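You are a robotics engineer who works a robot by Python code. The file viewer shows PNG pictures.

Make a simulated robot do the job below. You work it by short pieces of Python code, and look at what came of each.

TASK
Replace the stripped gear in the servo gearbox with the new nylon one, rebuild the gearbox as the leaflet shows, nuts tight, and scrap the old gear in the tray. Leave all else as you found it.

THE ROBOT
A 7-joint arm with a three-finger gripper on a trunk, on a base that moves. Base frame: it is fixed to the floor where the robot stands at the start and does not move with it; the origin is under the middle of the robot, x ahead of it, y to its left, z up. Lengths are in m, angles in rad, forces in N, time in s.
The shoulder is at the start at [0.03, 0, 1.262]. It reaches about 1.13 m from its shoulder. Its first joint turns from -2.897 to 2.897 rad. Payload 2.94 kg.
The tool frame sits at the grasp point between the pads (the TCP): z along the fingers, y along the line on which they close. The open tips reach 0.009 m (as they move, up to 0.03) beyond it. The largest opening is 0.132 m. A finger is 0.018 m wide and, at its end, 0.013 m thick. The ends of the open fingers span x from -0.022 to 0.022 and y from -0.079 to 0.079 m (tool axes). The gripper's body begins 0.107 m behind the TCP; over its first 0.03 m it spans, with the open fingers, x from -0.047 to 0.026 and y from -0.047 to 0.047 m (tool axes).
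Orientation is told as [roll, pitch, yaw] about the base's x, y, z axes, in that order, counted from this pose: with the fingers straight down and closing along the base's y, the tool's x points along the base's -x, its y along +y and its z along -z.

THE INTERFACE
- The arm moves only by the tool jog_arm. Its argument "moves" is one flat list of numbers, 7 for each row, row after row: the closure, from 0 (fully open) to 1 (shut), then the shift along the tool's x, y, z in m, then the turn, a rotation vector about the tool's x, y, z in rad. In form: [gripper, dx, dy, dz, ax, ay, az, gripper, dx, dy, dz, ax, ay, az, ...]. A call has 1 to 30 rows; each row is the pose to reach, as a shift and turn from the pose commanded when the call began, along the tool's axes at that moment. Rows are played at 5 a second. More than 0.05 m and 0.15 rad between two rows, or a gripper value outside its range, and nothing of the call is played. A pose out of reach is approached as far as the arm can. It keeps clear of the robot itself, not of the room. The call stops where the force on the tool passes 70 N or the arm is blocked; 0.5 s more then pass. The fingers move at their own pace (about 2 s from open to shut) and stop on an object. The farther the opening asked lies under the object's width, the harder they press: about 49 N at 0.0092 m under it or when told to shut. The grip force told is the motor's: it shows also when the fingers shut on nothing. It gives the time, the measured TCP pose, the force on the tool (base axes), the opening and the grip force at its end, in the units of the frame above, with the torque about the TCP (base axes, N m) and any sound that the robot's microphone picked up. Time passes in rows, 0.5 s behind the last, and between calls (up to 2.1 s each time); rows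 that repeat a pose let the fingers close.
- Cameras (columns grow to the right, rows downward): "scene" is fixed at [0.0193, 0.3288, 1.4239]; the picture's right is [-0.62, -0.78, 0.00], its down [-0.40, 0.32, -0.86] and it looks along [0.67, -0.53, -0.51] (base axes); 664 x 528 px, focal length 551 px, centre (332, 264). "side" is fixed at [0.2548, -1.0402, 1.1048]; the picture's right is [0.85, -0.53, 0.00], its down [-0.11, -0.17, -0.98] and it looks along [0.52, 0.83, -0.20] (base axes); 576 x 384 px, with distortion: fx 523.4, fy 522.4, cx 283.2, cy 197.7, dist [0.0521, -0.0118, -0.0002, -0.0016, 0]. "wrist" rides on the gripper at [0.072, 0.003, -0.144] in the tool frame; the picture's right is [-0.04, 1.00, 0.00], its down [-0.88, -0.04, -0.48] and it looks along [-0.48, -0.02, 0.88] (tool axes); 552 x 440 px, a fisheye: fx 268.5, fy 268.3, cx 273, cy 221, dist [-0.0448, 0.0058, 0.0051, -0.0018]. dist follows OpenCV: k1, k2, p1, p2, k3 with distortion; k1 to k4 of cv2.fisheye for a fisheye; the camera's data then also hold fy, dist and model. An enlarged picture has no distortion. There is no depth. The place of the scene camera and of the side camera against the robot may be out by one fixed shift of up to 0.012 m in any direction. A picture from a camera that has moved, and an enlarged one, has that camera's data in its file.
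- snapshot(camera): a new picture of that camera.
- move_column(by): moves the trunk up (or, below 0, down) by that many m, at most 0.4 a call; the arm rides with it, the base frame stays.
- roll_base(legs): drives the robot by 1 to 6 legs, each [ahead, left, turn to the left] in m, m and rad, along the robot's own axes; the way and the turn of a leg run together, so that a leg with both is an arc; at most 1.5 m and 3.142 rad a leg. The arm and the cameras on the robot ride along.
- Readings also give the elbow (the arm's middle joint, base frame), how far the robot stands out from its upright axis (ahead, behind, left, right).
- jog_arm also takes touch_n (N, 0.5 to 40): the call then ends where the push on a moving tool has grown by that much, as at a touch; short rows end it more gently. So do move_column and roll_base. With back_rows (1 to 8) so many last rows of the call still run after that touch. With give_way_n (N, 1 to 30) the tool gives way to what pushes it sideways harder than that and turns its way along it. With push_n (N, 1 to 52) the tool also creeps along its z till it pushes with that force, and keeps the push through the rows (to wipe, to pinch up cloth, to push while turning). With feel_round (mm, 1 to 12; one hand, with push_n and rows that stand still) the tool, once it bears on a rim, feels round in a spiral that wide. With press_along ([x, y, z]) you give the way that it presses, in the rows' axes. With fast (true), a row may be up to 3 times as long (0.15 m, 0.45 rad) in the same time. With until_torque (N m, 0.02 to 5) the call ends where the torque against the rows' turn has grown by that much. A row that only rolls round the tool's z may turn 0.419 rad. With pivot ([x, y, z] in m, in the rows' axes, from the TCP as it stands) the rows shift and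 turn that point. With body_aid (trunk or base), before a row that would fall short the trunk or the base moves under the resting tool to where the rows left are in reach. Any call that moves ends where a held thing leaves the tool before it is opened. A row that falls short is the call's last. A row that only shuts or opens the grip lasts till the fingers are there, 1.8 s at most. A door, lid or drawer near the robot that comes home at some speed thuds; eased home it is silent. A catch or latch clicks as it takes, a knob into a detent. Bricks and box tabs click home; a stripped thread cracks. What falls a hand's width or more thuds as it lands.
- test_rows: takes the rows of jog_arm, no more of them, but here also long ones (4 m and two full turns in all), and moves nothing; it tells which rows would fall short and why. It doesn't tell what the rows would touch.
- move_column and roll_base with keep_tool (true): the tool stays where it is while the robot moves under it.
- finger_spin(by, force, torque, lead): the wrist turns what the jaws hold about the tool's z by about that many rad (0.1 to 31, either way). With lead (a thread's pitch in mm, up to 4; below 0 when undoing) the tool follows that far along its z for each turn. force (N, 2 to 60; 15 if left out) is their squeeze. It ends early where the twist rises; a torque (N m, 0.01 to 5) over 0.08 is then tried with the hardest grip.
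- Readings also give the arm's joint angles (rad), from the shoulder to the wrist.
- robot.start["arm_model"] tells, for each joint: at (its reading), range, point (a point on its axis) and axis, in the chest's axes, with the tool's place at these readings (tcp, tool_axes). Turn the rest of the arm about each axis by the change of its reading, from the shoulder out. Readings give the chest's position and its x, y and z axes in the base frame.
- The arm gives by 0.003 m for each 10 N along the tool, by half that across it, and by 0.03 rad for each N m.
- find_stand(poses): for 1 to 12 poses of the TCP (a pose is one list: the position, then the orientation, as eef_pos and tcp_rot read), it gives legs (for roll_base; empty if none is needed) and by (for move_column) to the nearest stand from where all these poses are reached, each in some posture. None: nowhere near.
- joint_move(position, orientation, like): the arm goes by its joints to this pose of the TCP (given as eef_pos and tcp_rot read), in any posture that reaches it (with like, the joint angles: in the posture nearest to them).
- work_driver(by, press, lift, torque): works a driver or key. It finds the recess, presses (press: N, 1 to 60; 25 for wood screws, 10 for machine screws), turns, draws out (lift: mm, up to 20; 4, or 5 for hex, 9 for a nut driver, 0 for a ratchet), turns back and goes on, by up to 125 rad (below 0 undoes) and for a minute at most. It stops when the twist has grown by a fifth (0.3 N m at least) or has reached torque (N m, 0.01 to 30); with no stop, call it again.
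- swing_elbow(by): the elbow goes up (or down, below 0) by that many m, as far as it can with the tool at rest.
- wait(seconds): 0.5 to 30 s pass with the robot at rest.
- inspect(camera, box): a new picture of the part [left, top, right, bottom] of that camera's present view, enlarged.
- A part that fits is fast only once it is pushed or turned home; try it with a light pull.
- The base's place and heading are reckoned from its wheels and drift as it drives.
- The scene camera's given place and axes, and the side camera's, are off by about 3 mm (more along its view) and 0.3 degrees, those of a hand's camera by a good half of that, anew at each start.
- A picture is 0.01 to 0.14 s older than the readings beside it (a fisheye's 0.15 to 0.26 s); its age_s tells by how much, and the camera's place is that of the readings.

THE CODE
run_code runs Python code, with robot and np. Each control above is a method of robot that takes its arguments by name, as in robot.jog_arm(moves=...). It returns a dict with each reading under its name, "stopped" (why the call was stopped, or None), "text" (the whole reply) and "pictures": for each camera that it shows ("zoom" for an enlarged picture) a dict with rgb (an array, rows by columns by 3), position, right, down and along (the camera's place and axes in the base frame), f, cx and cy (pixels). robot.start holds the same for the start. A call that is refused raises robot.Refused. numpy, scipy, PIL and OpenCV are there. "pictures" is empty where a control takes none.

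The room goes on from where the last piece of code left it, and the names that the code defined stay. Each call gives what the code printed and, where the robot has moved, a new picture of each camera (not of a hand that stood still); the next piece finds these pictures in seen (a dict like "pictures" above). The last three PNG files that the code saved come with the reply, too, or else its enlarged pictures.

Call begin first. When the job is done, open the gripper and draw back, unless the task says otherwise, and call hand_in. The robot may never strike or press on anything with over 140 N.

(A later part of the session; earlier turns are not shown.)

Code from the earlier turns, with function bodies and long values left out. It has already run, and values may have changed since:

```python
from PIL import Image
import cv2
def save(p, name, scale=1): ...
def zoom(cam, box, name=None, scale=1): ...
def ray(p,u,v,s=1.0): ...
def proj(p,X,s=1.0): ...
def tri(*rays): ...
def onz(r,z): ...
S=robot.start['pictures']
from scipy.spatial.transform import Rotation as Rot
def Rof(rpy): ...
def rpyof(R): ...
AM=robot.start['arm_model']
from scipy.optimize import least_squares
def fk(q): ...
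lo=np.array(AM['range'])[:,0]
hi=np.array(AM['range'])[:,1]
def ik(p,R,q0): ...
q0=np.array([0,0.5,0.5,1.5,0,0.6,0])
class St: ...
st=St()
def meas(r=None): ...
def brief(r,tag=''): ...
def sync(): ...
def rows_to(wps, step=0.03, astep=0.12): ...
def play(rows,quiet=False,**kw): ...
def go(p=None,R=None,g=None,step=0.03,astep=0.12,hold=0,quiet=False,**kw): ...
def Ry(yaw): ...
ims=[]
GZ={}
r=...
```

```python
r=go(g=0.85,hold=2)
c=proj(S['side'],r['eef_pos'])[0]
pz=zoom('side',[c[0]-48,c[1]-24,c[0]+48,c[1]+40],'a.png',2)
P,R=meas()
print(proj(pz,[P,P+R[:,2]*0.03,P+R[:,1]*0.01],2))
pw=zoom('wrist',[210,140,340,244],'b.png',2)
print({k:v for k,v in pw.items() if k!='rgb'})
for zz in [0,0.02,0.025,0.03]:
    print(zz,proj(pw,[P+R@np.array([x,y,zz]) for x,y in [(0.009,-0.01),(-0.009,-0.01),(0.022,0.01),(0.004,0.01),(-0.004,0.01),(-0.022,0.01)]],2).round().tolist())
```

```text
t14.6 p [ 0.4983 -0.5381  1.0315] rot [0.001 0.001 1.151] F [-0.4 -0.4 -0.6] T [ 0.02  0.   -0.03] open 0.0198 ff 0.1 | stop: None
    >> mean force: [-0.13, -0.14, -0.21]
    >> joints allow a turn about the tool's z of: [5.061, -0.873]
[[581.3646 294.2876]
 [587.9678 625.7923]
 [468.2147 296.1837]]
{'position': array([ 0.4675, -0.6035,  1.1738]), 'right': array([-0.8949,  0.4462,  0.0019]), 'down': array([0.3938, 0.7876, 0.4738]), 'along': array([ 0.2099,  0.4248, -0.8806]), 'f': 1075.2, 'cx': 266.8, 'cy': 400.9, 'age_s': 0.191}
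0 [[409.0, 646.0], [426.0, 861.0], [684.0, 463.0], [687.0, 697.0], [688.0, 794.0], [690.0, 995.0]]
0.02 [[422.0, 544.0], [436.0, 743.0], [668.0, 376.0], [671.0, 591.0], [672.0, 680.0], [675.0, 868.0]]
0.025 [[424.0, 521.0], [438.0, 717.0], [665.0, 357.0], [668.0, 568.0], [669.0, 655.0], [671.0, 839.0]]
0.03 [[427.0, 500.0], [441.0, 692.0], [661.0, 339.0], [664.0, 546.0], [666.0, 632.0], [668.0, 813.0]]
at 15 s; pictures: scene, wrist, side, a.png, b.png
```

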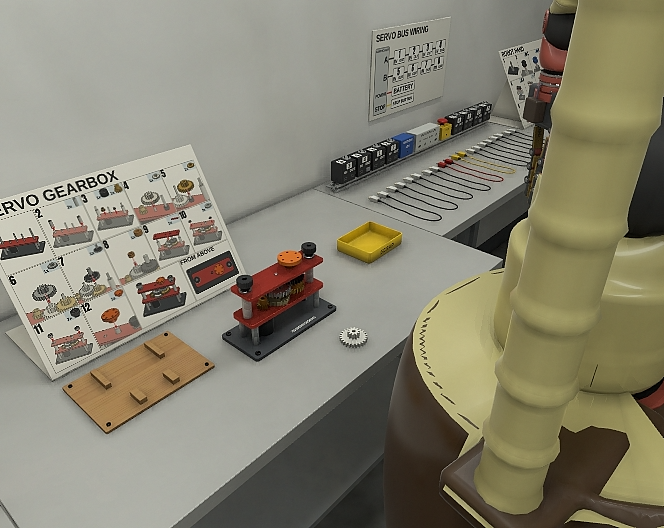

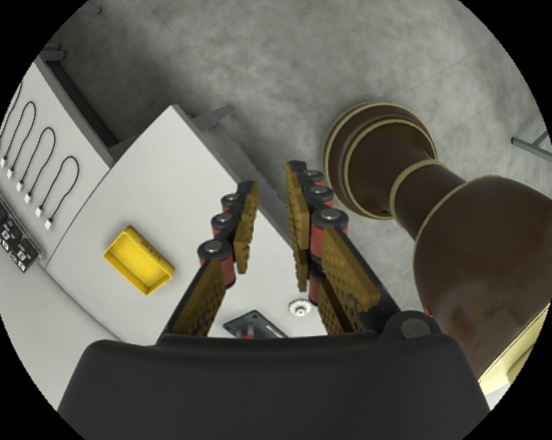

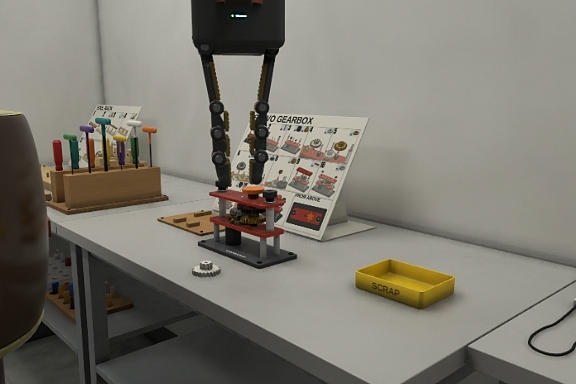

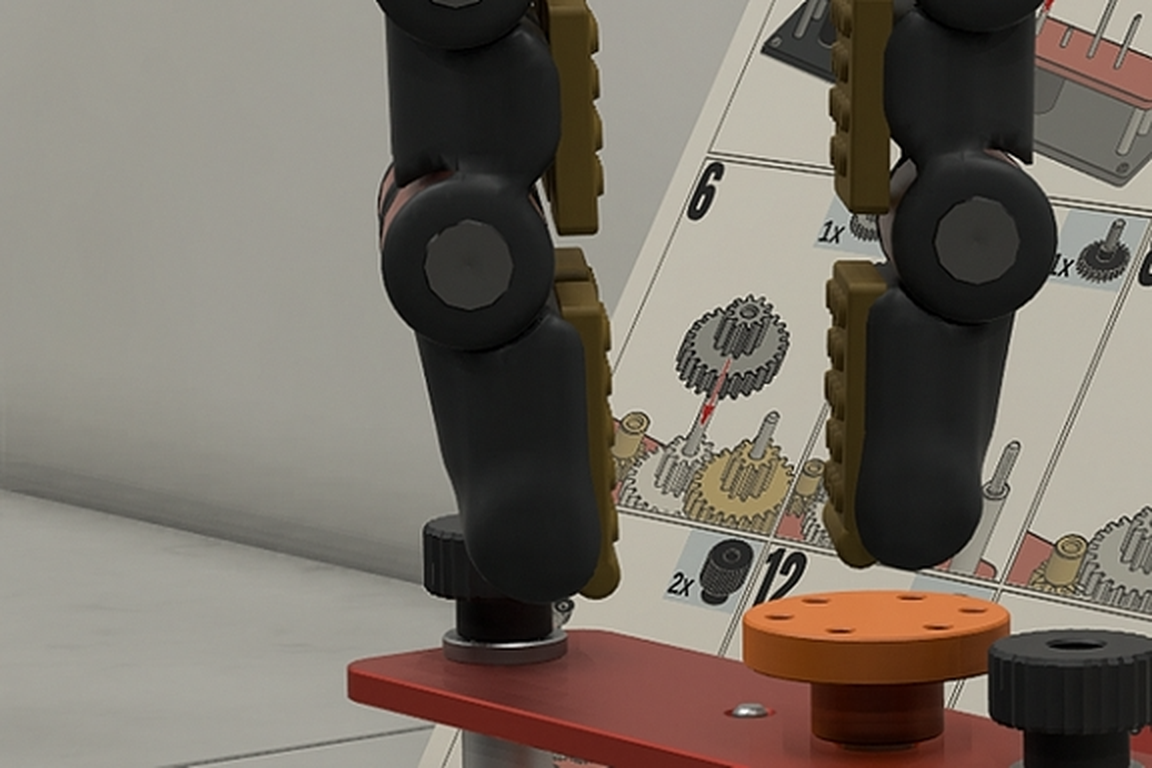

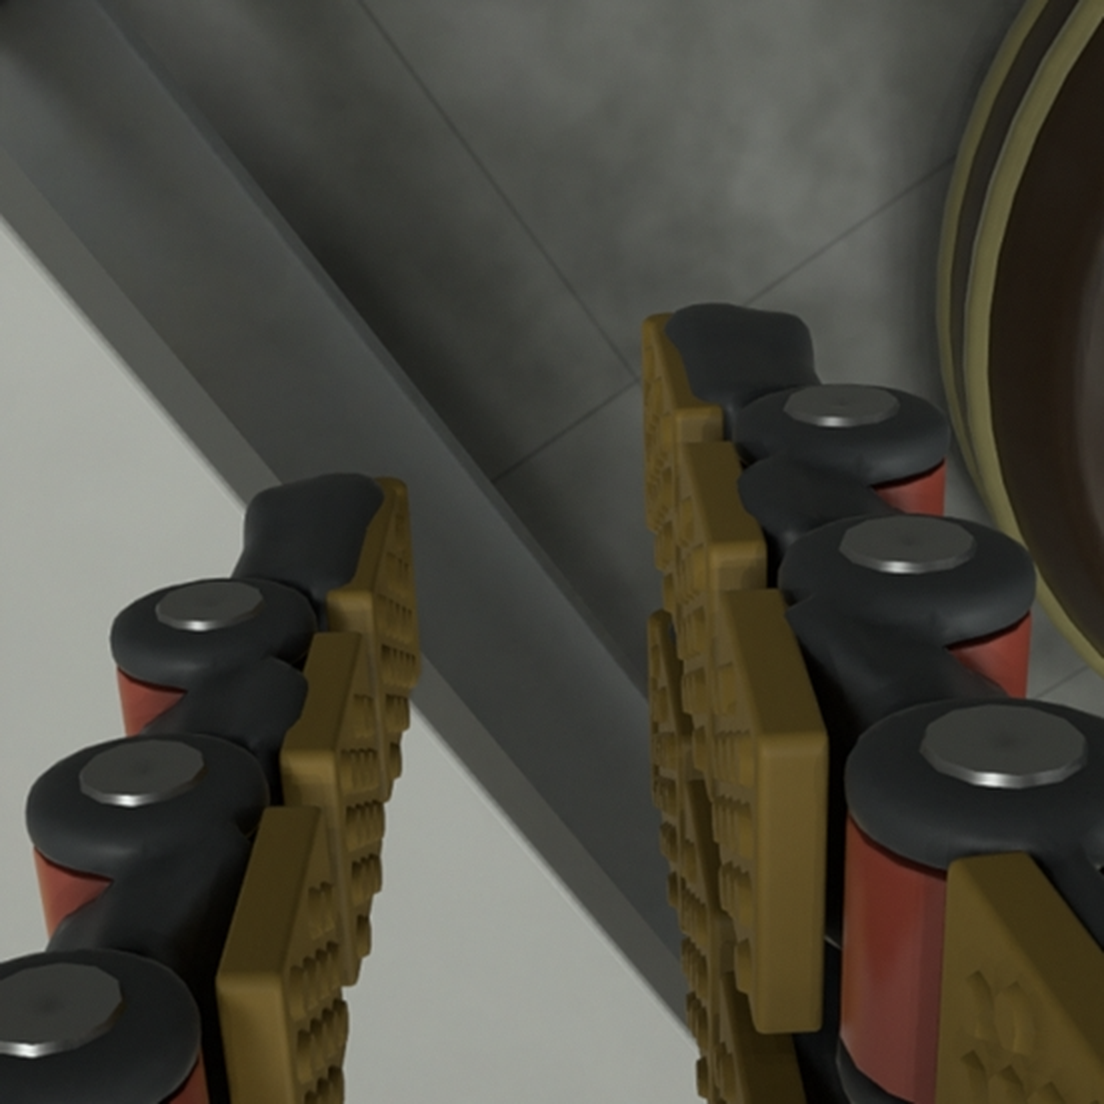

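```python
def brief(r,tag=''):
    print(tag,'t%.1f'%r['t'],'p',np.array(r['eef_pos']),'rot',np.array(r['tcp_rot']),'F',np.array(r.get('mean force',r['force'])),'T',np.array(r['ft_torque']),'open %.4f'%r['opening'],'ff %.1f'%r['finger_force'],'| stop:',r['stopped'])
    known=('t:','eef_pos','tcp_rot','force:','ft_torque','opening','finger_force','joint angles','elbow','trunk travel','robot x','stands out','chest','joints allow','mean force')
    for l in r['text'].split('\n'):
        if l.strip() and not l.startswith(known): print('    >>',l)
print(st.r.keys())
go([0.52,-0.50,1.06],g=0.0)
r=go([0.73,-0.12,1.02],Ry(0.17),hold=2)
for i in range(4):
    r=robot.wait(seconds=1.0); st.r=r; brief(r); print(r['joint angles'],r['chest position'])
```

```text
dict_keys(['stopped', 'text', 't', 'eef_pos', 'tcp_rot', 'force', 'mean force', 'ft_torque', 'opening', 'finger_force', 'joint angles', 'elbow', "joints allow a turn about the tool's z of", 'trunk travel left (down, up)', 'robot x, y, heading', 'stands out', 'chest position', 'chest axes', 'pictures'])
 t16.0 p [ 0.5159 -0.4971  1.0599] rot [-0.001  0.001  1.149] F [ 0.2 -0.4  0. ] T [-0.01  0.05  0.01] open 0.0963 ff 0.1 | stop: None
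 t20.6 p [ 0.7265 -0.1176  1.0204] rot [0.    0.001 0.171] F [ 0.43  0.52 -0.04] T [-0.01  0.   -0.03] open 0.1310 ff 0.1 | stop: None
 t21.6 p [ 0.7265 -0.1174  1.0203] rot [0.    0.001 0.171] F [ 0.08 -0.06  0.02] T [ 0.01  0.   -0.03] open 0.1310 ff 0.0 | stop: None
[-0.007, 0.304, 0.499, 1.705, 0.0, 0.63, -0.169] [0.1612, -0.1202, 1.2612]
 t22.6 p [ 0.7265 -0.1174  1.0204] rot [0.    0.001 0.171] F [-0.17  0.08 -0.17] T [-0.01 -0.01  0.  ] open 0.1310 ff 0.0 | stop: None
[-0.007, 0.304, 0.499, 1.705, 0.0, 0.63, -0.169] [0.1612, -0.1202, 1.2612]
 t23.6 p [ 0.7265 -0.1174  1.0203] rot [0.    0.001 0.171] F [0.01 0.11 0.04] T [ 0.   -0.03 -0.01] open 0.1310 ff 0.0 | stop: None
[-0.007, 0.304, 0.499, 1.705, 0.0, 0.63, -0.169] [0.1613, -0.1202, 1.2612]
 t24.6 p [ 0.7265 -0.1174  1.0204] rot [0.    0.001 0.171] F [-0.23 -0.14 -0.11] T [0.   0.01 0.02] open 0.1310 ff 0.0 | stop: None
[-0.007, 0.304, 0.499, 1.705, 0.0, 0.63, -0.169] [0.1613, -0.1202, 1.2612]
at 25 s; pictures: scene, wrist, side
```

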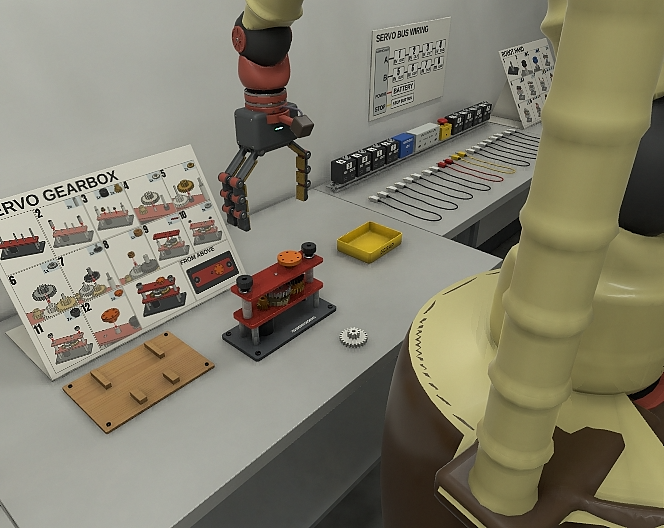

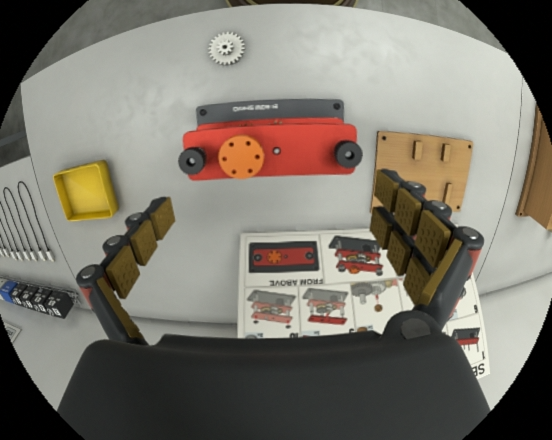

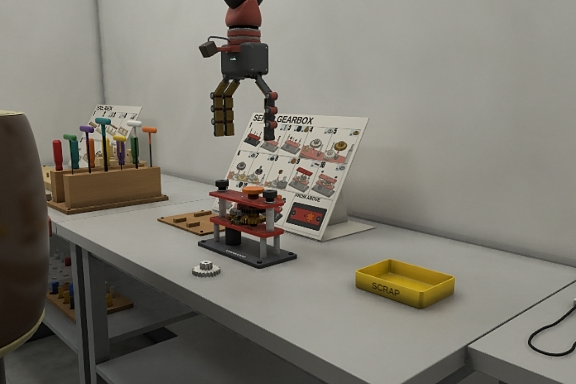

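```python
def goto(p=None,R=None,g=None,tol=0.0004,it=2,quiet=False,**kw):
    p=st.cp.copy() if p is None else np.array(p,float); R=st.cR.copy() if R is None else R
    r=go(p,R,g,quiet=True,**kw)
    for i in range(it):
        if r['stopped']: break
        P,Rm=meas()
        if np.linalg.norm(P-p)<tol and np.linalg.norm(Rot.from_matrix(Rm.T@R).as_rotvec())<0.004: break
        sync(); r=go(p,R,quiet=True)
    if not quiet: brief(r)
    return r
def wz(X,half=50,name=None,scale=1,cam='wrist'):
    p0=robot.snapshot(camera=cam)['pictures'][cam]
    c=proj(p0,X)[0]; H,W=p0['rgb'].shape[:2]
    hv=half*H/W
    c[0]=np.clip(c[0],half,W-half); c[1]=np.clip(c[1],hv,H-hv)
    p=zoom(cam,[round(c[0]-half),round(c[1]-hv),round(c[0]+half),round(c[1]+hv)],name,scale)
    p['P'],p['R']=meas()
    return p
def montage(ps,name,cols=3,scale=1):
    ims=[p['rgb'] if isinstance(p,dict) else p for p in ps]
    h=max(i.shape[0] for i in ims); w=max(i.shape[1] for i in ims); n=len(ims); rws=(n+cols-1)//cols
    M=np.zeros((h*rws,w*cols,3),np.uint8)
    for k,i in enumerate(ims): M[(k//cols)*h:(k//cols)*h+i.shape[0],(k%cols)*w:(k%cols)*w+i.shape[1]]=i
    im=Image.fromarray(M)
    if scale!=1: im=im.resize((int(im.width*scale),int(im.height*scale)),Image.LANCZOS)
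    im.save(name)
sync()
p=wz([0.735,-0.12,0.91],100,'a.png',2)
print({k:v for k,v in p.items() if k!='rgb'},p['rgb'].shape)
pw=seen['wrist']
for n,uv in [('nutR',(191,161)),('horn',(241,157)),('nutL',(349,154))]: print(n,onz(ray(pw,*uv),0.922))
```

```text
{'position': array([ 0.6567, -0.1287,  1.1638]), 'right': array([-0.1276,  0.9918, -0.002 ]), 'down': array([0.8724, 0.1132, 0.4756]), 'along': array([ 0.4719,  0.059 , -0.8797]), 'f': 630.8, 'cx': 279.0, 'cy': 423.6, 'age_s': 0.188, 'P': array([ 0.7265, -0.1174,  1.0204]), 'R': array([[-0.9854, -0.1702, -0.001 ],
       [-0.1702,  0.9854, -0.0002],
       [ 0.001 ,  0.    , -1.    ]])} (552, 552, 3)
nutR [ 0.7315 -0.199   0.922 ]
horn [ 0.7231 -0.1506  0.922 ]
nutL [ 0.7056 -0.0503  0.922 ]
at 25 s; pictures: a.png
```

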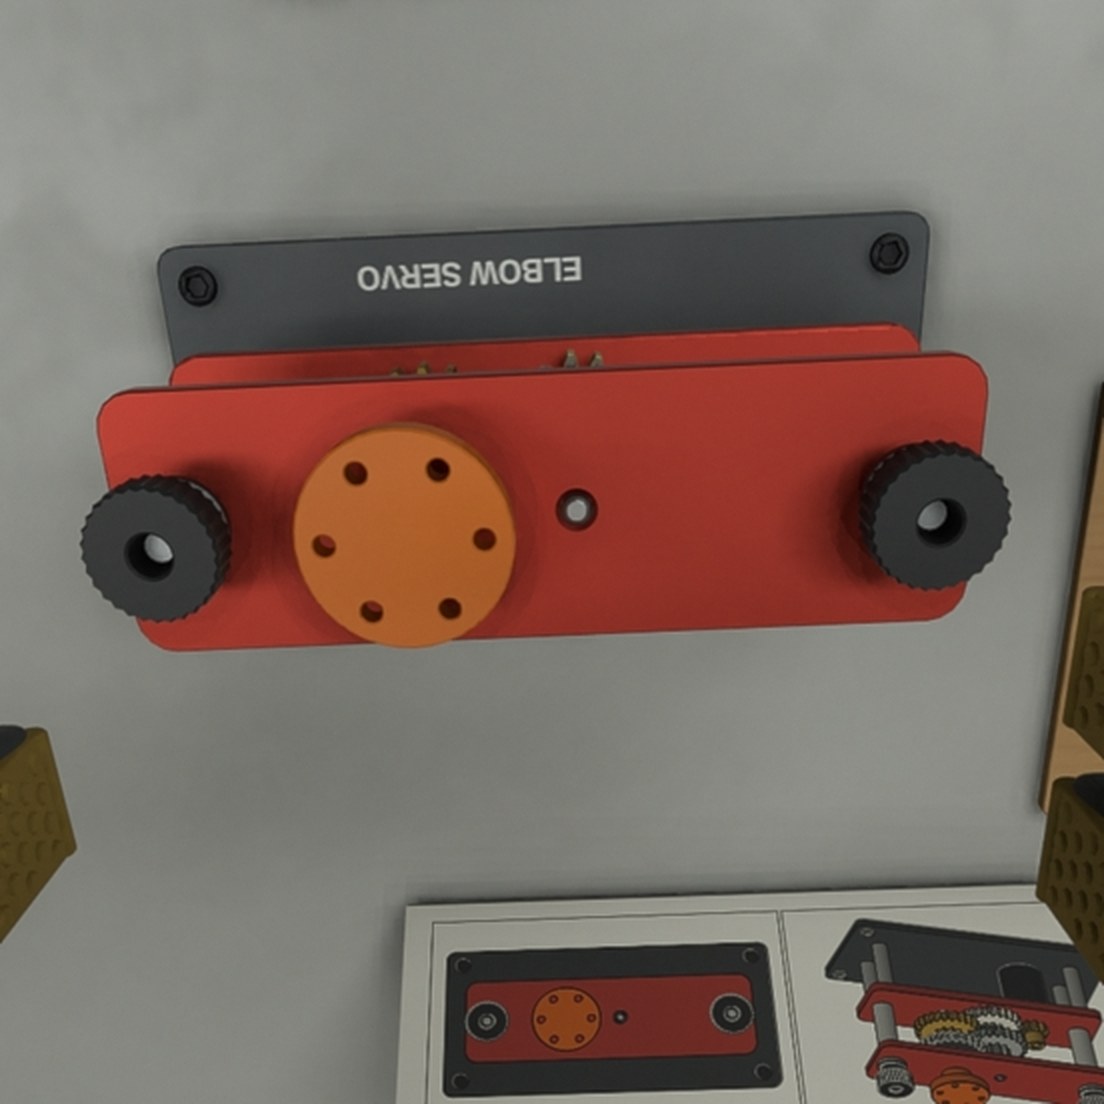

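```python
H0=np.array([0.725,-0.151,0.915])
CAL=[]
poses=[(0,0,0.975,0.17),(0.04,0.0,1.03,0.17),(-0.03,0.02,0.975,0.17),(0,0,0.975,0.95),(0,0,0.975,1.74),(0.0,0.03,1.02,1.74),(0.02,-0.03,0.975,1.74),(0,0,1.0,2.5),(0,0,0.975,-0.6),(0,0,0.975,-1.40),(0.0,-0.03,1.02,-1.40),(-0.02,0.03,0.975,-1.40)]
for dx,dy,z,yw in poses:
    if abs(rpyof(st.cR)[2]-yw)>2.5: go(R=Ry((rpyof(st.cR)[2]+yw)/2),quiet=True)
    r=go([H0[0]+dx,H0[1]+dy,z],Ry(yw),hold=2,quiet=True); brief(r)
    p=wz(H0,50); p['full']=wz(H0+[-0.004,0.025,0],135); CAL.append(p)
montage(CAL,'a.png',4,0.6)
```

```text
t25.9 p [ 0.7259 -0.1529  0.9739] rot [0.    0.002 0.171] F [-0.02 -0.47 -0.14] T [0. 0. 0.] open 0.1310 ff 0.1 | stop: None
 t26.9 p [ 0.7656 -0.153   1.0336] rot [0.    0.001 0.171] F [ 0.05 -0.2   0.6 ] T [-0.02  0.   -0.03] open 0.1310 ff 0.1 | stop: None
 t28.2 p [ 0.6963 -0.1329  0.9768] rot [-0.002  0.001  0.171] F [-0.08  0.23 -0.69] T [-0.03  0.03 -0.01] open 0.1310 ff 0.0 | stop: None
 t30.3 p [ 0.7255 -0.1519  0.9766] rot [0.001 0.002 0.949] F [ 0.08 -0.52  0.22] T [ 0.01 -0.01  0.03] open 0.1310 ff 0.1 | stop: None
 t32.4 p [ 0.7251 -0.1519  0.9772] rot [0.001 0.005 1.741] F [-0.37  0.   -0.1 ] T [0.02 0.03 0.01] open 0.1310 ff 0.1 | stop: None
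 t33.7 p [ 0.7254 -0.1199  1.0217] rot [0.001 0.005 1.741] F [0.04 0.05 0.44] T [ 0.   -0.04  0.  ] open 0.1310 ff 0.1 | stop: None
 t35.4 p [ 0.7455 -0.1819  0.9782] rot [0.001 0.005 1.741] F [-0.04 -0.27 -0.35] T [ 0.02 -0.01  0.  ] open 0.1310 ff 0.0 | stop: None
 t37.4 p [ 0.7267 -0.1512  1.0018] rot [0.004 0.002 2.5  ] F [ 0.23  0.01 -0.33] T [ 0.   -0.01  0.01] open 0.1310 ff 0.1 | stop: None
 t43.8 p [ 0.7261 -0.1501  0.9764] rot [ 0.005  0.001 -0.602] F [-0.38  0.09  0.06] T [-0.01  0.   -0.02] open 0.1315 ff 0.0 | stop: None
 t45.6 p [ 0.7266 -0.1501  0.9765] rot [-0.006  0.001 -1.403] F [ 0.23 -0.07 -0.1 ] T [0.03 0.   0.  ] open 0.1311 ff 0.1 | stop: None
 t46.9 p [ 0.7281 -0.1821  1.0211] rot [-0.002  0.001 -1.401] F [-0.23 -0.23  0.14] T [-0.03 -0.01  0.  ] open 0.1311 ff 0.0 | stop: None
 t48.1 p [ 0.7059 -0.1219  0.9765] rot [-0.002 -0.001 -1.401] F [-0.03  0.45 -0.22] T [0.   0.01 0.  ] open 0.1311 ff 0.2 | stop: None
at 48 s; pictures: scene, wrist, side, a.png
```

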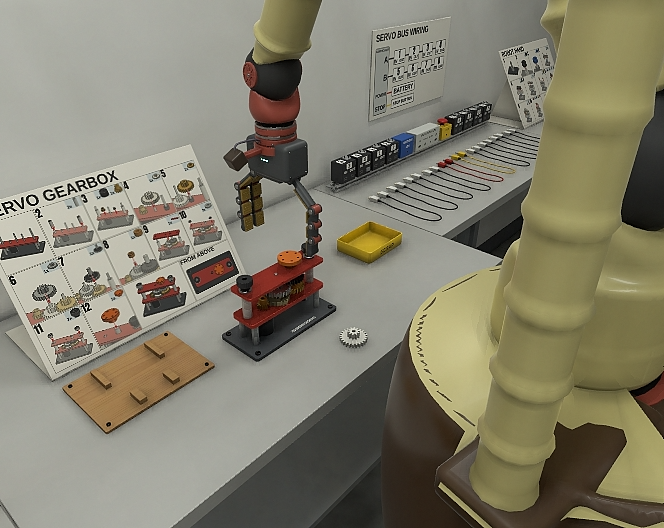

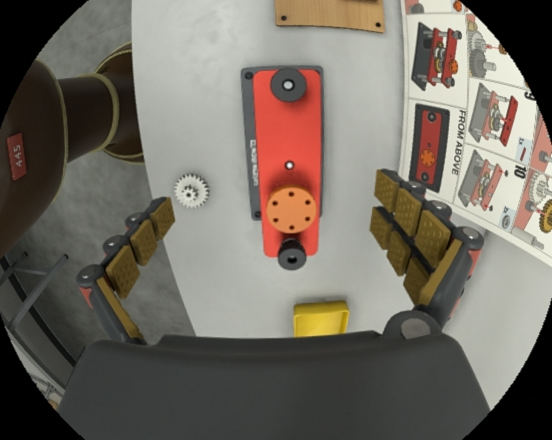

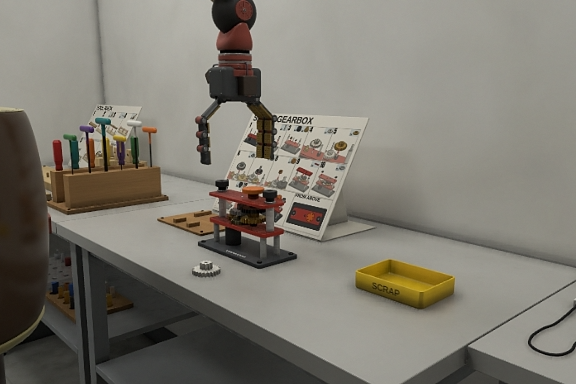

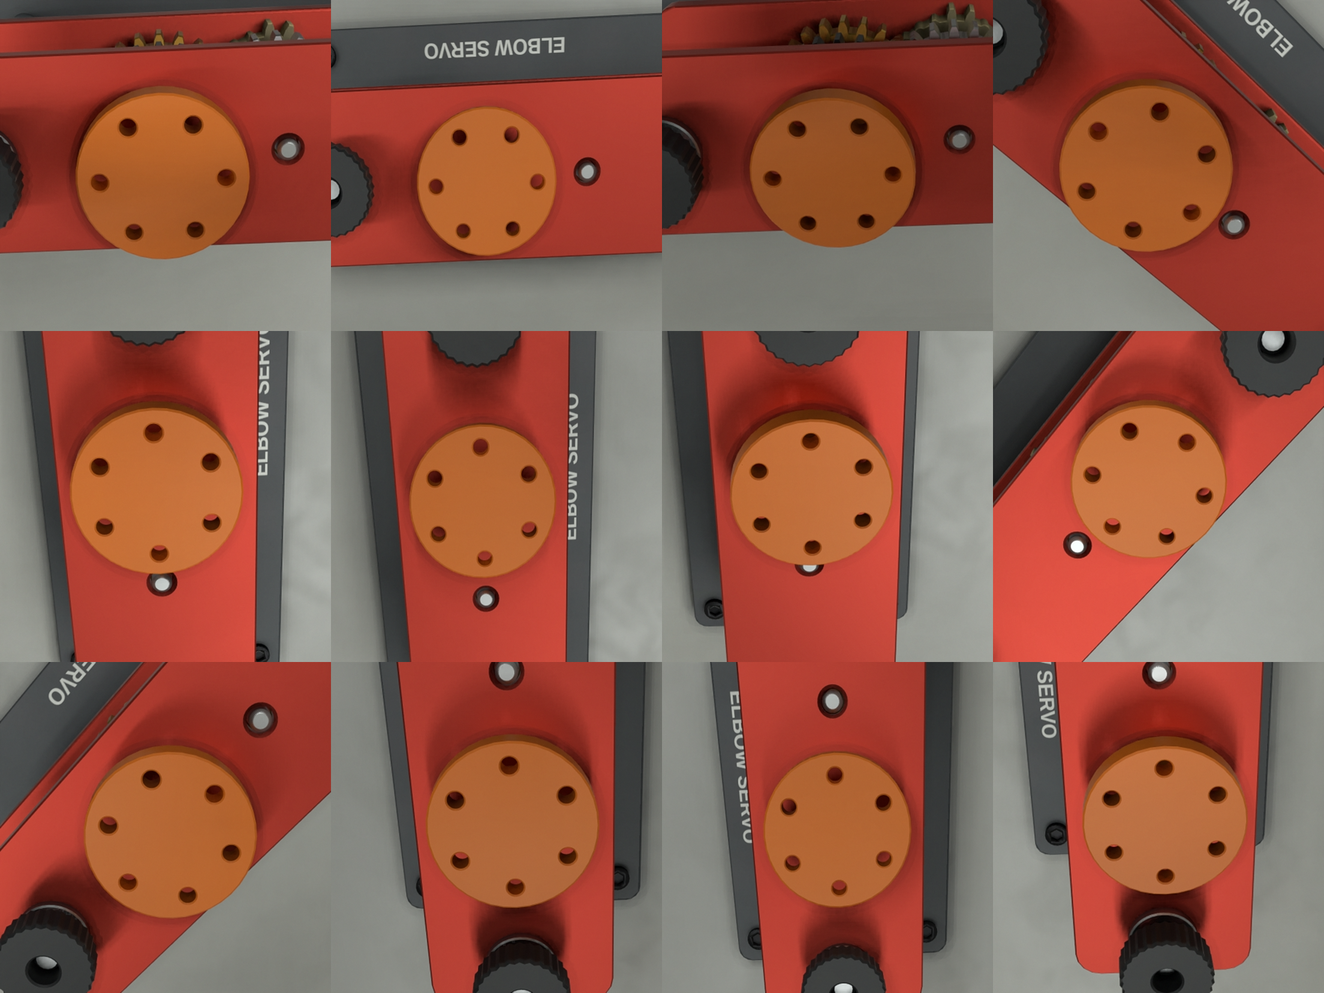

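```python
from scipy import ndimage as ndi
def horn_holes(p):
    im=ndi.gaussian_filter(p['rgb'].astype(float),(0.7,0.7,0))
    R_,G_,B_=im[...,0],im[...,1],im[...,2]
    m=(G_/(R_+1)>0.42)&(G_/(R_+1)<0.72)&(B_/(G_+1)<0.68)&(R_>90)
    m=ndi.binary_opening(m,iterations=2)
    lab,n=ndi.label(m); k=np.argmax(np.bincount(lab.ravel())[1:])+1; m=lab==k
    f=ndi.binary_fill_holes(m); h=f&~m
    lab,n=ndi.label(h); out=[]
    for k in range(1,n+1):
        hh=lab==k
        if hh.sum()<100: continue
        d=ndi.binary_dilation(hh,iterations=4); ring=ndi.binary_dilation(hh,iterations=8)&~d
        g0=np.median(G_[ring]); w=np.clip((g0-G_)/g0,0,1); mm=d&(w>0.22)
        mm=ndi.binary_fill_holes(mm)
        cs,_=cv2.findContours(mm.astype(np.uint8),cv2.RETR_EXTERNAL,cv2.CHAIN_APPROX_NONE)
        c=max(cs,key=len); e=cv2.fitEllipse(cv2.convexHull(c))
        out.append(e[0])
    return np.array(out)
HH=[horn_holes(p) for p in CAL]; print([len(h) for h in HH])
for p,h in zip(CAL,HH):
    X=np.array([onz(ray(p,*uv),0.915) for uv in h]); print(X.mean(0),np.linalg.norm(X-X.mean(0),axis=1).mean())
# camera in tool frame as told
for p in CAL[:3]:
    print(p['R'].T@(p['position']-p['P']), p['R'].T@p['right'],p['R'].T@p['down'],p['R'].T@p['along'])
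CT=np.mean([p['R'].T@(p['position']-p['P']) for p in CAL],0)
CRm=np.mean([p['R'].T@np.array([p['right'],p['down'],p['along']]).T for p in CAL],0); U,_,Vt=np.linalg.svd(CRm); CRm=U@Vt
def corr(p,c):
    q=dict(p); A=np.array([p['right'],p['down'],p['along']]).T; U,_,Vt=np.linalg.svd(A); A=U@Vt
    q['position']=p['position']+A@c[:3]; A2=A@Rot.from_rotvec(c[3:6]).as_matrix()
    q['right'],q['down'],q['along']=A2.T
    return q
def hornpts(h): 
    a=h[4]+np.arange(6)*np.pi/3
    return np.stack([h[0]+h[3]*np.cos(a),h[1]+h[3]*np.sin(a),h[2]+0*a],1)
def res(x):
    out=[]
    for p,h in zip(CAL,HH):
        uv=proj(corr(p,x[:6]),hornpts(x[6:11]))
        for u in h:
            k=np.argmin(np.linalg.norm(uv-u,axis=1)); out+=list((uv[k]-u)/p['f']*0.22/0.0004/np.sqrt(6))
    return np.r_[out,x[:3]/0.002,x[3:6]/0.003]
s=least_squares(res,np.r_[np.zeros(6),0.725,-0.151,0.915,0.015,1.74],x_scale=0.001)
print(s.x, np.sqrt(np.diag(np.linalg.inv(s.jac.T@s.jac))))
print((s.fun[:-6].reshape(-1,6,2).mean(1)*0.4*np.sqrt(6)).round(2))
```

```text
[6, 6, 6, 6, 6, 6, 6, 6, 6, 6, 6, 6]
[ 0.7273 -0.1511  0.915 ] 0.01594633858601543
[ 0.7263 -0.1524  0.915 ] 0.01599164427096555
[ 0.7272 -0.151   0.915 ] 0.016040453844262486
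[ 0.7277 -0.1527  0.915 ] 0.016084986680930318
[ 0.7276 -0.1523  0.915 ] 0.01601556732421251
[ 0.7288 -0.1516  0.915 ] 0.016019500392608847
[ 0.7287 -0.1507  0.915 ] 0.016119137231947397
[ 0.7304 -0.1525  0.915 ] 0.015969328469300798
[ 0.7268 -0.1515  0.915 ] 0.016053925358716692
[ 0.7288 -0.1492  0.915 ] 0.0160448540225509
[ 0.7273 -0.149   0.915 ] 0.016028277803199913
[ 0.7275 -0.1496  0.915 ] 0.015985785055556045
[ 0.0697  0.0026 -0.144 ] [-0.0437  0.999  -0.0006] [-0.8784 -0.0388 -0.4764] [-0.476  -0.0203  0.8791]
[ 0.0707  0.0014 -0.1436] [-0.0431  0.999   0.0018] [-0.8788 -0.0371 -0.4757] [-0.4751 -0.022   0.8796]
[ 0.07    0.0021 -0.1429] [-0.0443  0.999  -0.0016] [-0.8781 -0.0397 -0.4767] [-0.4762 -0.0196  0.8791]
[-0.0001  0.0012  0.0009 -0.0015  0.0016  0.0019  0.7282 -0.1509  0.9162  0.0159  1.74  ] [0.0006 0.0011 0.0018 0.0027 0.0027 0.0024 0.0001 0.0001 0.0022 0.0001 0.0079]
[[-0.22 -0.32]
 [ 0.75  0.42]
 [-0.47 -0.12]
 [ 0.46  0.42]
 [-1.17  0.  ]
 [ 0.04 -0.83]
 [ 0.36 -1.12]
 [-0.21  1.19]
 [ 1.06 -0.48]
 [-1.07  0.33]
 [ 0.26  0.38]
 [ 0.35  0.23]]
at 48 s; pictures: none, as the robot has not moved
```

```python
for p in CAL:
    A=np.array([p['right'],p['down'],p['along']]).T
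    print(p['R'].T@(p['position']-p['P'])-CT, Rot.from_matrix((p['R']@CRm).T@A).as_rotvec(), p['position']-p['full']['position'])
print(CT,CRm)
def fromtcp(p,w=1.0):
    q=dict(p); A=np.array([p['right'],p['down'],p['along']]).T; U,_,Vt=np.linalg.svd(A); A=U@Vt
    B=p['R']@CRm; pos=p['P']+p['R']@CT
    q['position']=(1-w)*p['position']+w*pos
    A2=A@Rot.from_rotvec(w*Rot.from_matrix(A.T@B).as_rotvec()).as_matrix()
    q['right'],q['down'],q['along']=A2.T
    return q
for w in [0,0.5,1.0]:
    CC=[fromtcp(p,w) for p in CAL]
    def res(x):
        out=[]
        for p,h in zip(CC,HH):
            uv=proj(corr(p,x[:6]),hornpts(x[6:11]))
            for u in h:
                k=np.argmin(np.linalg.norm(uv-u,axis=1)); out+=list((uv[k]-u)/p['f']*0.22/0.0004/np.sqrt(6))
        return np.r_[out,x[:3]/0.002,x[3:6]/0.003]
    s=least_squares(res,np.r_[np.zeros(6),0.725,-0.151,0.915,0.015,1.74],x_scale=0.001)
    e=(s.fun[:-6].reshape(-1,6,2).mean(1)*0.4*np.sqrt(6))
    print(w,s.x,np.sqrt((e**2).mean(0))); print(e.round(2).T)
```

```text
[-0.0021  0.0002 -0.0005] [0.0004 0.0007 0.0002] [0. 0. 0.]
[-0.001  -0.0011 -0.0002] [ 0.0012 -0.0011 -0.0015] [0. 0. 0.]
[-0.0018 -0.0004  0.0005] [0.0001 0.0013 0.0012] [0. 0. 0.]
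[ 0.0002 -0.0025 -0.0005] [ 0.0002 -0.0014  0.0006] [0. 0. 0.]
[ 0.002  -0.0009  0.0009] [-0.0017 -0.0011 -0.0011] [0. 0. 0.]
[ 0.0017 -0.001   0.0006] [-0.0003 -0.0023 -0.0021] [0. 0. 0.]
[ 0.0018 -0.0012 -0.0011] [-0.0024 -0.0013  0.0011] [0. 0. 0.]
[ 0.0025 -0.0001  0.0005] [ 0.0013 -0.      0.0022] [0. 0. 0.]
[-0.0025 -0.0008 -0.0003] [ 0.0001  0.0008 -0.0015] [0. 0. 0.]
[-0.0018  0.0031 -0.0006] [0.0008 0.0019 0.0023] [0. 0. 0.]
[0.0012 0.0018 0.0005] [-0.0006  0.0031 -0.0001] [0. 0. 0.]
[-0.0002  0.0028 -0.0001] [ 0.0008 -0.0005 -0.0013] [0. 0. 0.]
[ 0.0717  0.0025 -0.1435] [[-0.0439 -0.8782 -0.4763]
 [ 0.999  -0.0386 -0.021 ]
 [ 0.0001 -0.4768  0.879 ]]
0 [-0.0001  0.0012  0.0009 -0.0015  0.0016  0.0019  0.7282 -0.1509  0.9162  0.0159  1.74  ] [0.6477 0.6037]
[[-0.22  0.75 -0.47  0.46 -1.17  0.04  0.36 -0.21  1.06 -1.07  0.26  0.35]
 [-0.32  0.42 -0.12  0.42  0.   -0.83 -1.12  1.19 -0.48  0.33  0.38  0.23]]
0.5 [ 0.0002  0.001   0.0007  0.0002  0.0015  0.0006  0.7271 -0.1505  0.9152  0.016   1.7412] [0.3793 0.5404]
[[ 0.3   0.44 -0.06 -0.05 -0.93  0.02  0.34 -0.09  0.13 -0.53  0.23  0.3 ]
 [-0.1   0.27 -0.34  0.31 -0.16 -0.64 -0.77  1.17 -0.11  0.84 -0.28 -0.18]]
1.0 [ 0.0005  0.0008  0.0003  0.0018  0.0014 -0.0007  0.7259 -0.1501  0.9141  0.0161  1.7424] [0.4495 0.6618]
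[[ 0.82  0.13  0.37 -0.54 -0.69 -0.    0.31  0.04 -0.79  0.    0.21  0.24]
 [ 0.13  0.14 -0.58  0.18 -0.33 -0.43 -0.44  1.15  0.26  1.34 -0.9  -0.62]]
at 48 s; pictures: none, as the robot has not moved
```

```python
OFF=np.mean([p['position']-(p['P']+p['R']@np.array([0.072,0.003,-0.144])) for p in CAL],0)
# fit offset (base) and CT (tool) together
A=np.vstack([np.hstack([np.eye(3)[:, :2],p['R']]) for p in CAL]); b=np.concatenate([p['position']-p['P'] for p in CAL])
sol=np.linalg.lstsq(A,b,rcond=None)[0]; OFF=np.r_[sol[:2],0]; CT=sol[2:]; print(OFF,CT,(A@sol-b).reshape(-1,3).std(0))
def fuse(p):
    q=dict(p); q['position']=p['position']-OFF
    return fromtcp(q,0.5)
CC=[fuse(p) for p in CAL]
s=least_squares(res,np.r_[np.zeros(6),0.725,-0.151,0.915,0.015,1.74],x_scale=0.001); print(s.x)
WC=s.x[:6].copy(); HORN=s.x[6:].copy()
def wcam(p): return corr(fuse(p),WC)
def ortho(p,c,z,sx=0.06,sy=None,res=0.0001,ang=0.0):
    sy=sy or sx
    n=int(round(sx/res)); m=int(round(sy/res))
    a=(n/2-0.5-np.arange(n))*res; b=(m/2-0.5-np.arange(m))*res
    A,B=np.meshgrid(a,b,indexing='ij'); ca,sa=np.cos(ang),np.sin(ang)
    X=np.stack([c[0]+A*ca-B*sa,c[1]+A*sa+B*ca,z+0*A],-1).reshape(-1,3)
    uv=proj(p,X).reshape(n,m,2).astype(np.float32)
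    return cv2.remap(np.ascontiguousarray(p['rgb']),uv[...,0],uv[...,1],cv2.INTER_CUBIC)
def grid(im,res,step=0.005,col=(0,255,255)):
    im=im.copy(); n,m=im.shape[:2]; o=im.copy()
    k=step/res
    for i in range(-100,101):
        y=int(round(n/2-0.5+i*k)); x=int(round(m/2-0.5+i*k)); c=(255,0,255) if i==0 else col
        if 0<=y<n: o[y,:]=c
        if 0<=x<m: o[:,x]=c
    return (0.6*im+0.4*o).astype(np.uint8)
ANG=HORN[4]-np.pi/2; print(ANG)
U_=np.array([-np.sin(ANG),np.cos(ANG),0]); V_=np.array([np.cos(ANG),np.sin(ANG),0])
G0=HORN[:3]+U_*0.028
ims=[grid(ortho(wcam(CAL[i]['full']),G0,0.917,0.08,0.22,0.0002,ANG),0.0002,0.01) for i in [0,4,9]]
montage(ims,'a.png',1)
```

```text
[ 0.0021 -0.0009  0.    ] [ 0.0722  0.003  -0.1435] [0.0005 0.0009 0.0006]
[-0.      0.0012  0.0008  0.0001  0.0014  0.0006  0.7261 -0.15    0.9152  0.016   1.7411]
0.17034005943281239
at 48 s; pictures: a.png
```

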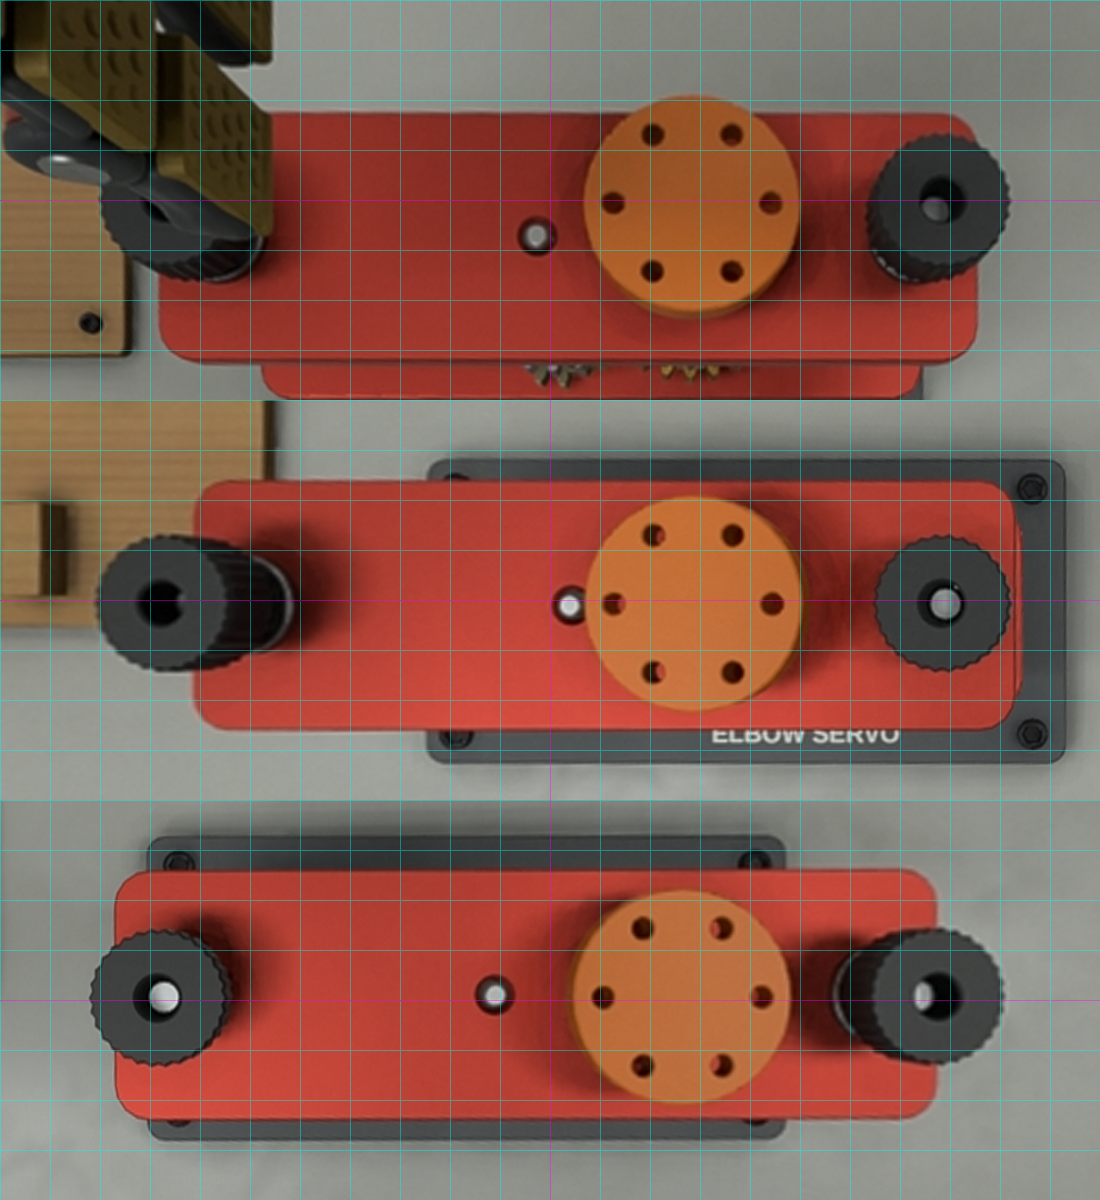

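```python
EX=[]
for x,y,z,yw in [(0.73,0.10,0.93,-1.40),(0.75,0.15,0.90,0.17),(0.73,0.20,0.93,1.74)]:
    r=go([x,y,max(z,0.99)],Ry(yw),quiet=True) if len(EX)==0 else None
    if len(EX)==0: pass
    r=go([x,y,z],Ry(yw),hold=2)
    EX.append(wz([0.74,0.15,0.79],125))
montage(EX,'a.png',3,1)
```

```text
t51.4 p [0.7313 0.1001 0.9318] rot [-0.002  0.001 -1.401] F [-0.41  0.   -0.38] T [0.   0.02 0.02] open 0.1311 ff 0.1 | stop: None
 t54.9 p [0.7528 0.1503 0.8988] rot [0.002 0.001 0.167] F [0.27 0.29 0.2 ] T [-0.03  0.   -0.02] open 0.1311 ff 0.0 | stop: None
 t58.8 p [0.7319 0.1997 0.9308] rot [-0.003  0.002  1.739] F [ 0.18 -0.09 -0.4 ] T [ 0.04 -0.01 -0.01] open 0.1311 ff 0.0 | stop: None
at 59 s; pictures: scene, wrist, side, a.png
```

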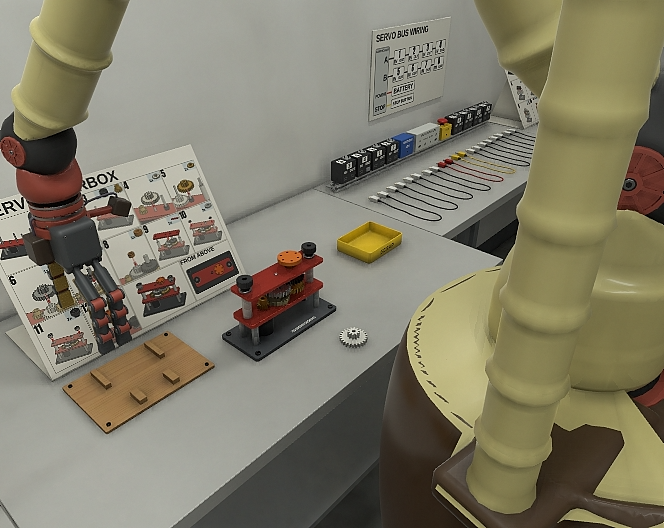

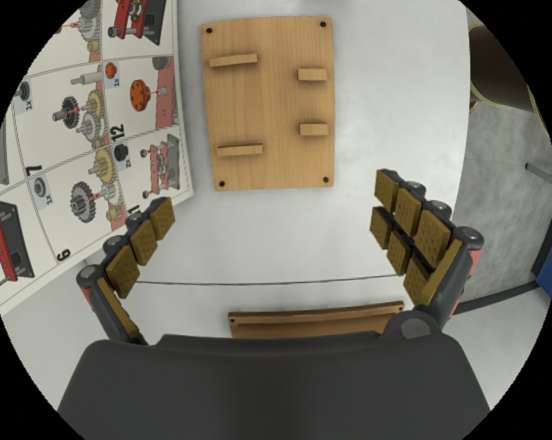

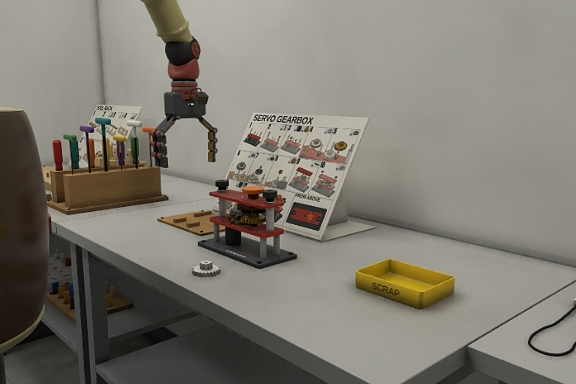

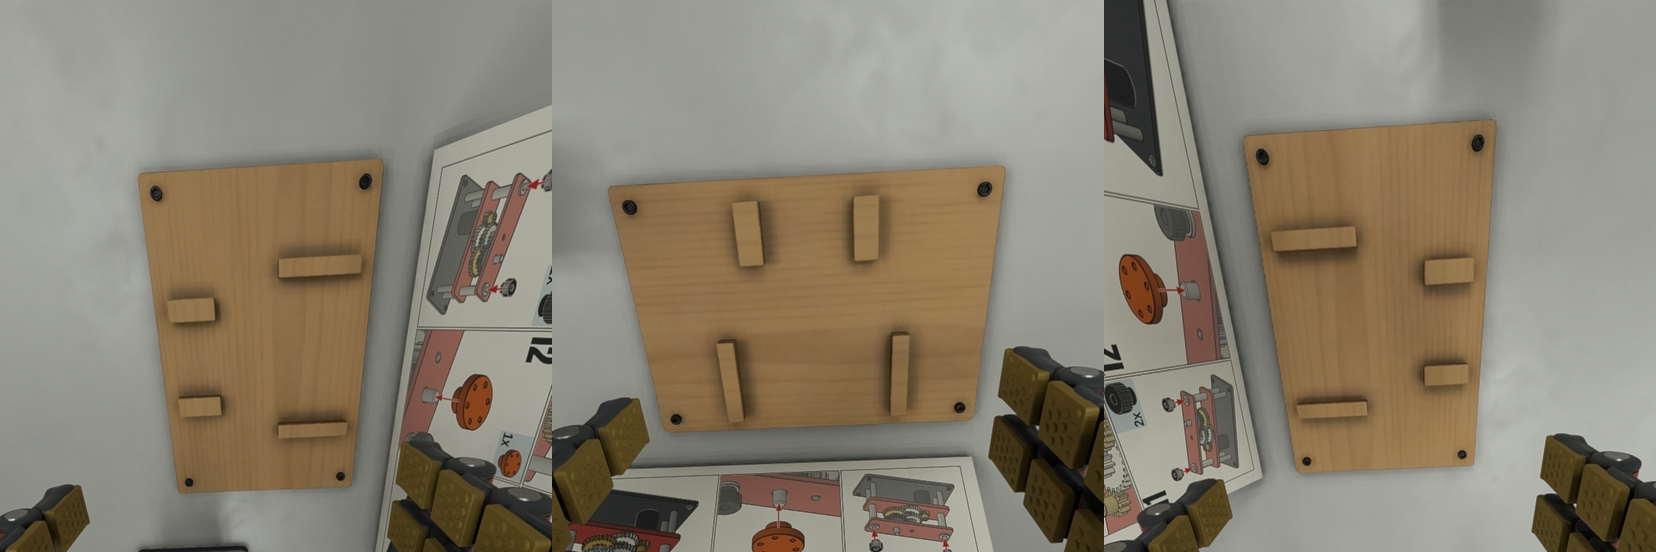

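```python
E=[wcam(p) for p in EX]
def blob(p,u,v,r=10):
    im=p['rgb'].astype(float)[...,0]; y,x=np.mgrid[:im.shape[0],:im.shape[1]]
    m=((x-u)**2+(y-v)**2<r*r)&(im<75); m=ndi.binary_fill_holes(m)
    return x[m].mean(),y[m].mean()
obs={'b1':[(365,181),(960-552,407),(1307-1104,461)],'b2':[(340,476),(676-552,419),(1262-1104,157)],'b3':[(189,482),(629-552,207),(1478-1104,143)],'b4':[(156,193),(985-552,189),(1462-1104,454)]}
PT={}
for k,o in obs.items():
    X,e=tri(*[ray(p,*blob(p,*uv)) for p,uv in zip(E,o)]); PT[k]=X; print(k,X,np.array(e))
bc=np.mean([PT[k] for k in obs],0); print(bc)
ims=[grid(ortho(p,bc,bc[2]+0.007,0.15,0.21,0.0003,ANG),0.0003,0.01) for p in E]
montage(ims,'a.png',2)
```

```text
b1 [0.7861 0.2441 0.7836] [0.0004 0.0002 0.0004]
b2 [0.8169 0.0653 0.7828] [0.0001 0.0001 0.0001]
b3 [0.6974 0.0443 0.7815] [0.0003 0.0002 0.0002]
b4 [0.6669 0.2238 0.7834] [0.0003 0.0003 0.0005]
[0.7418 0.1444 0.7828]
at 59 s; pictures: a.png
```

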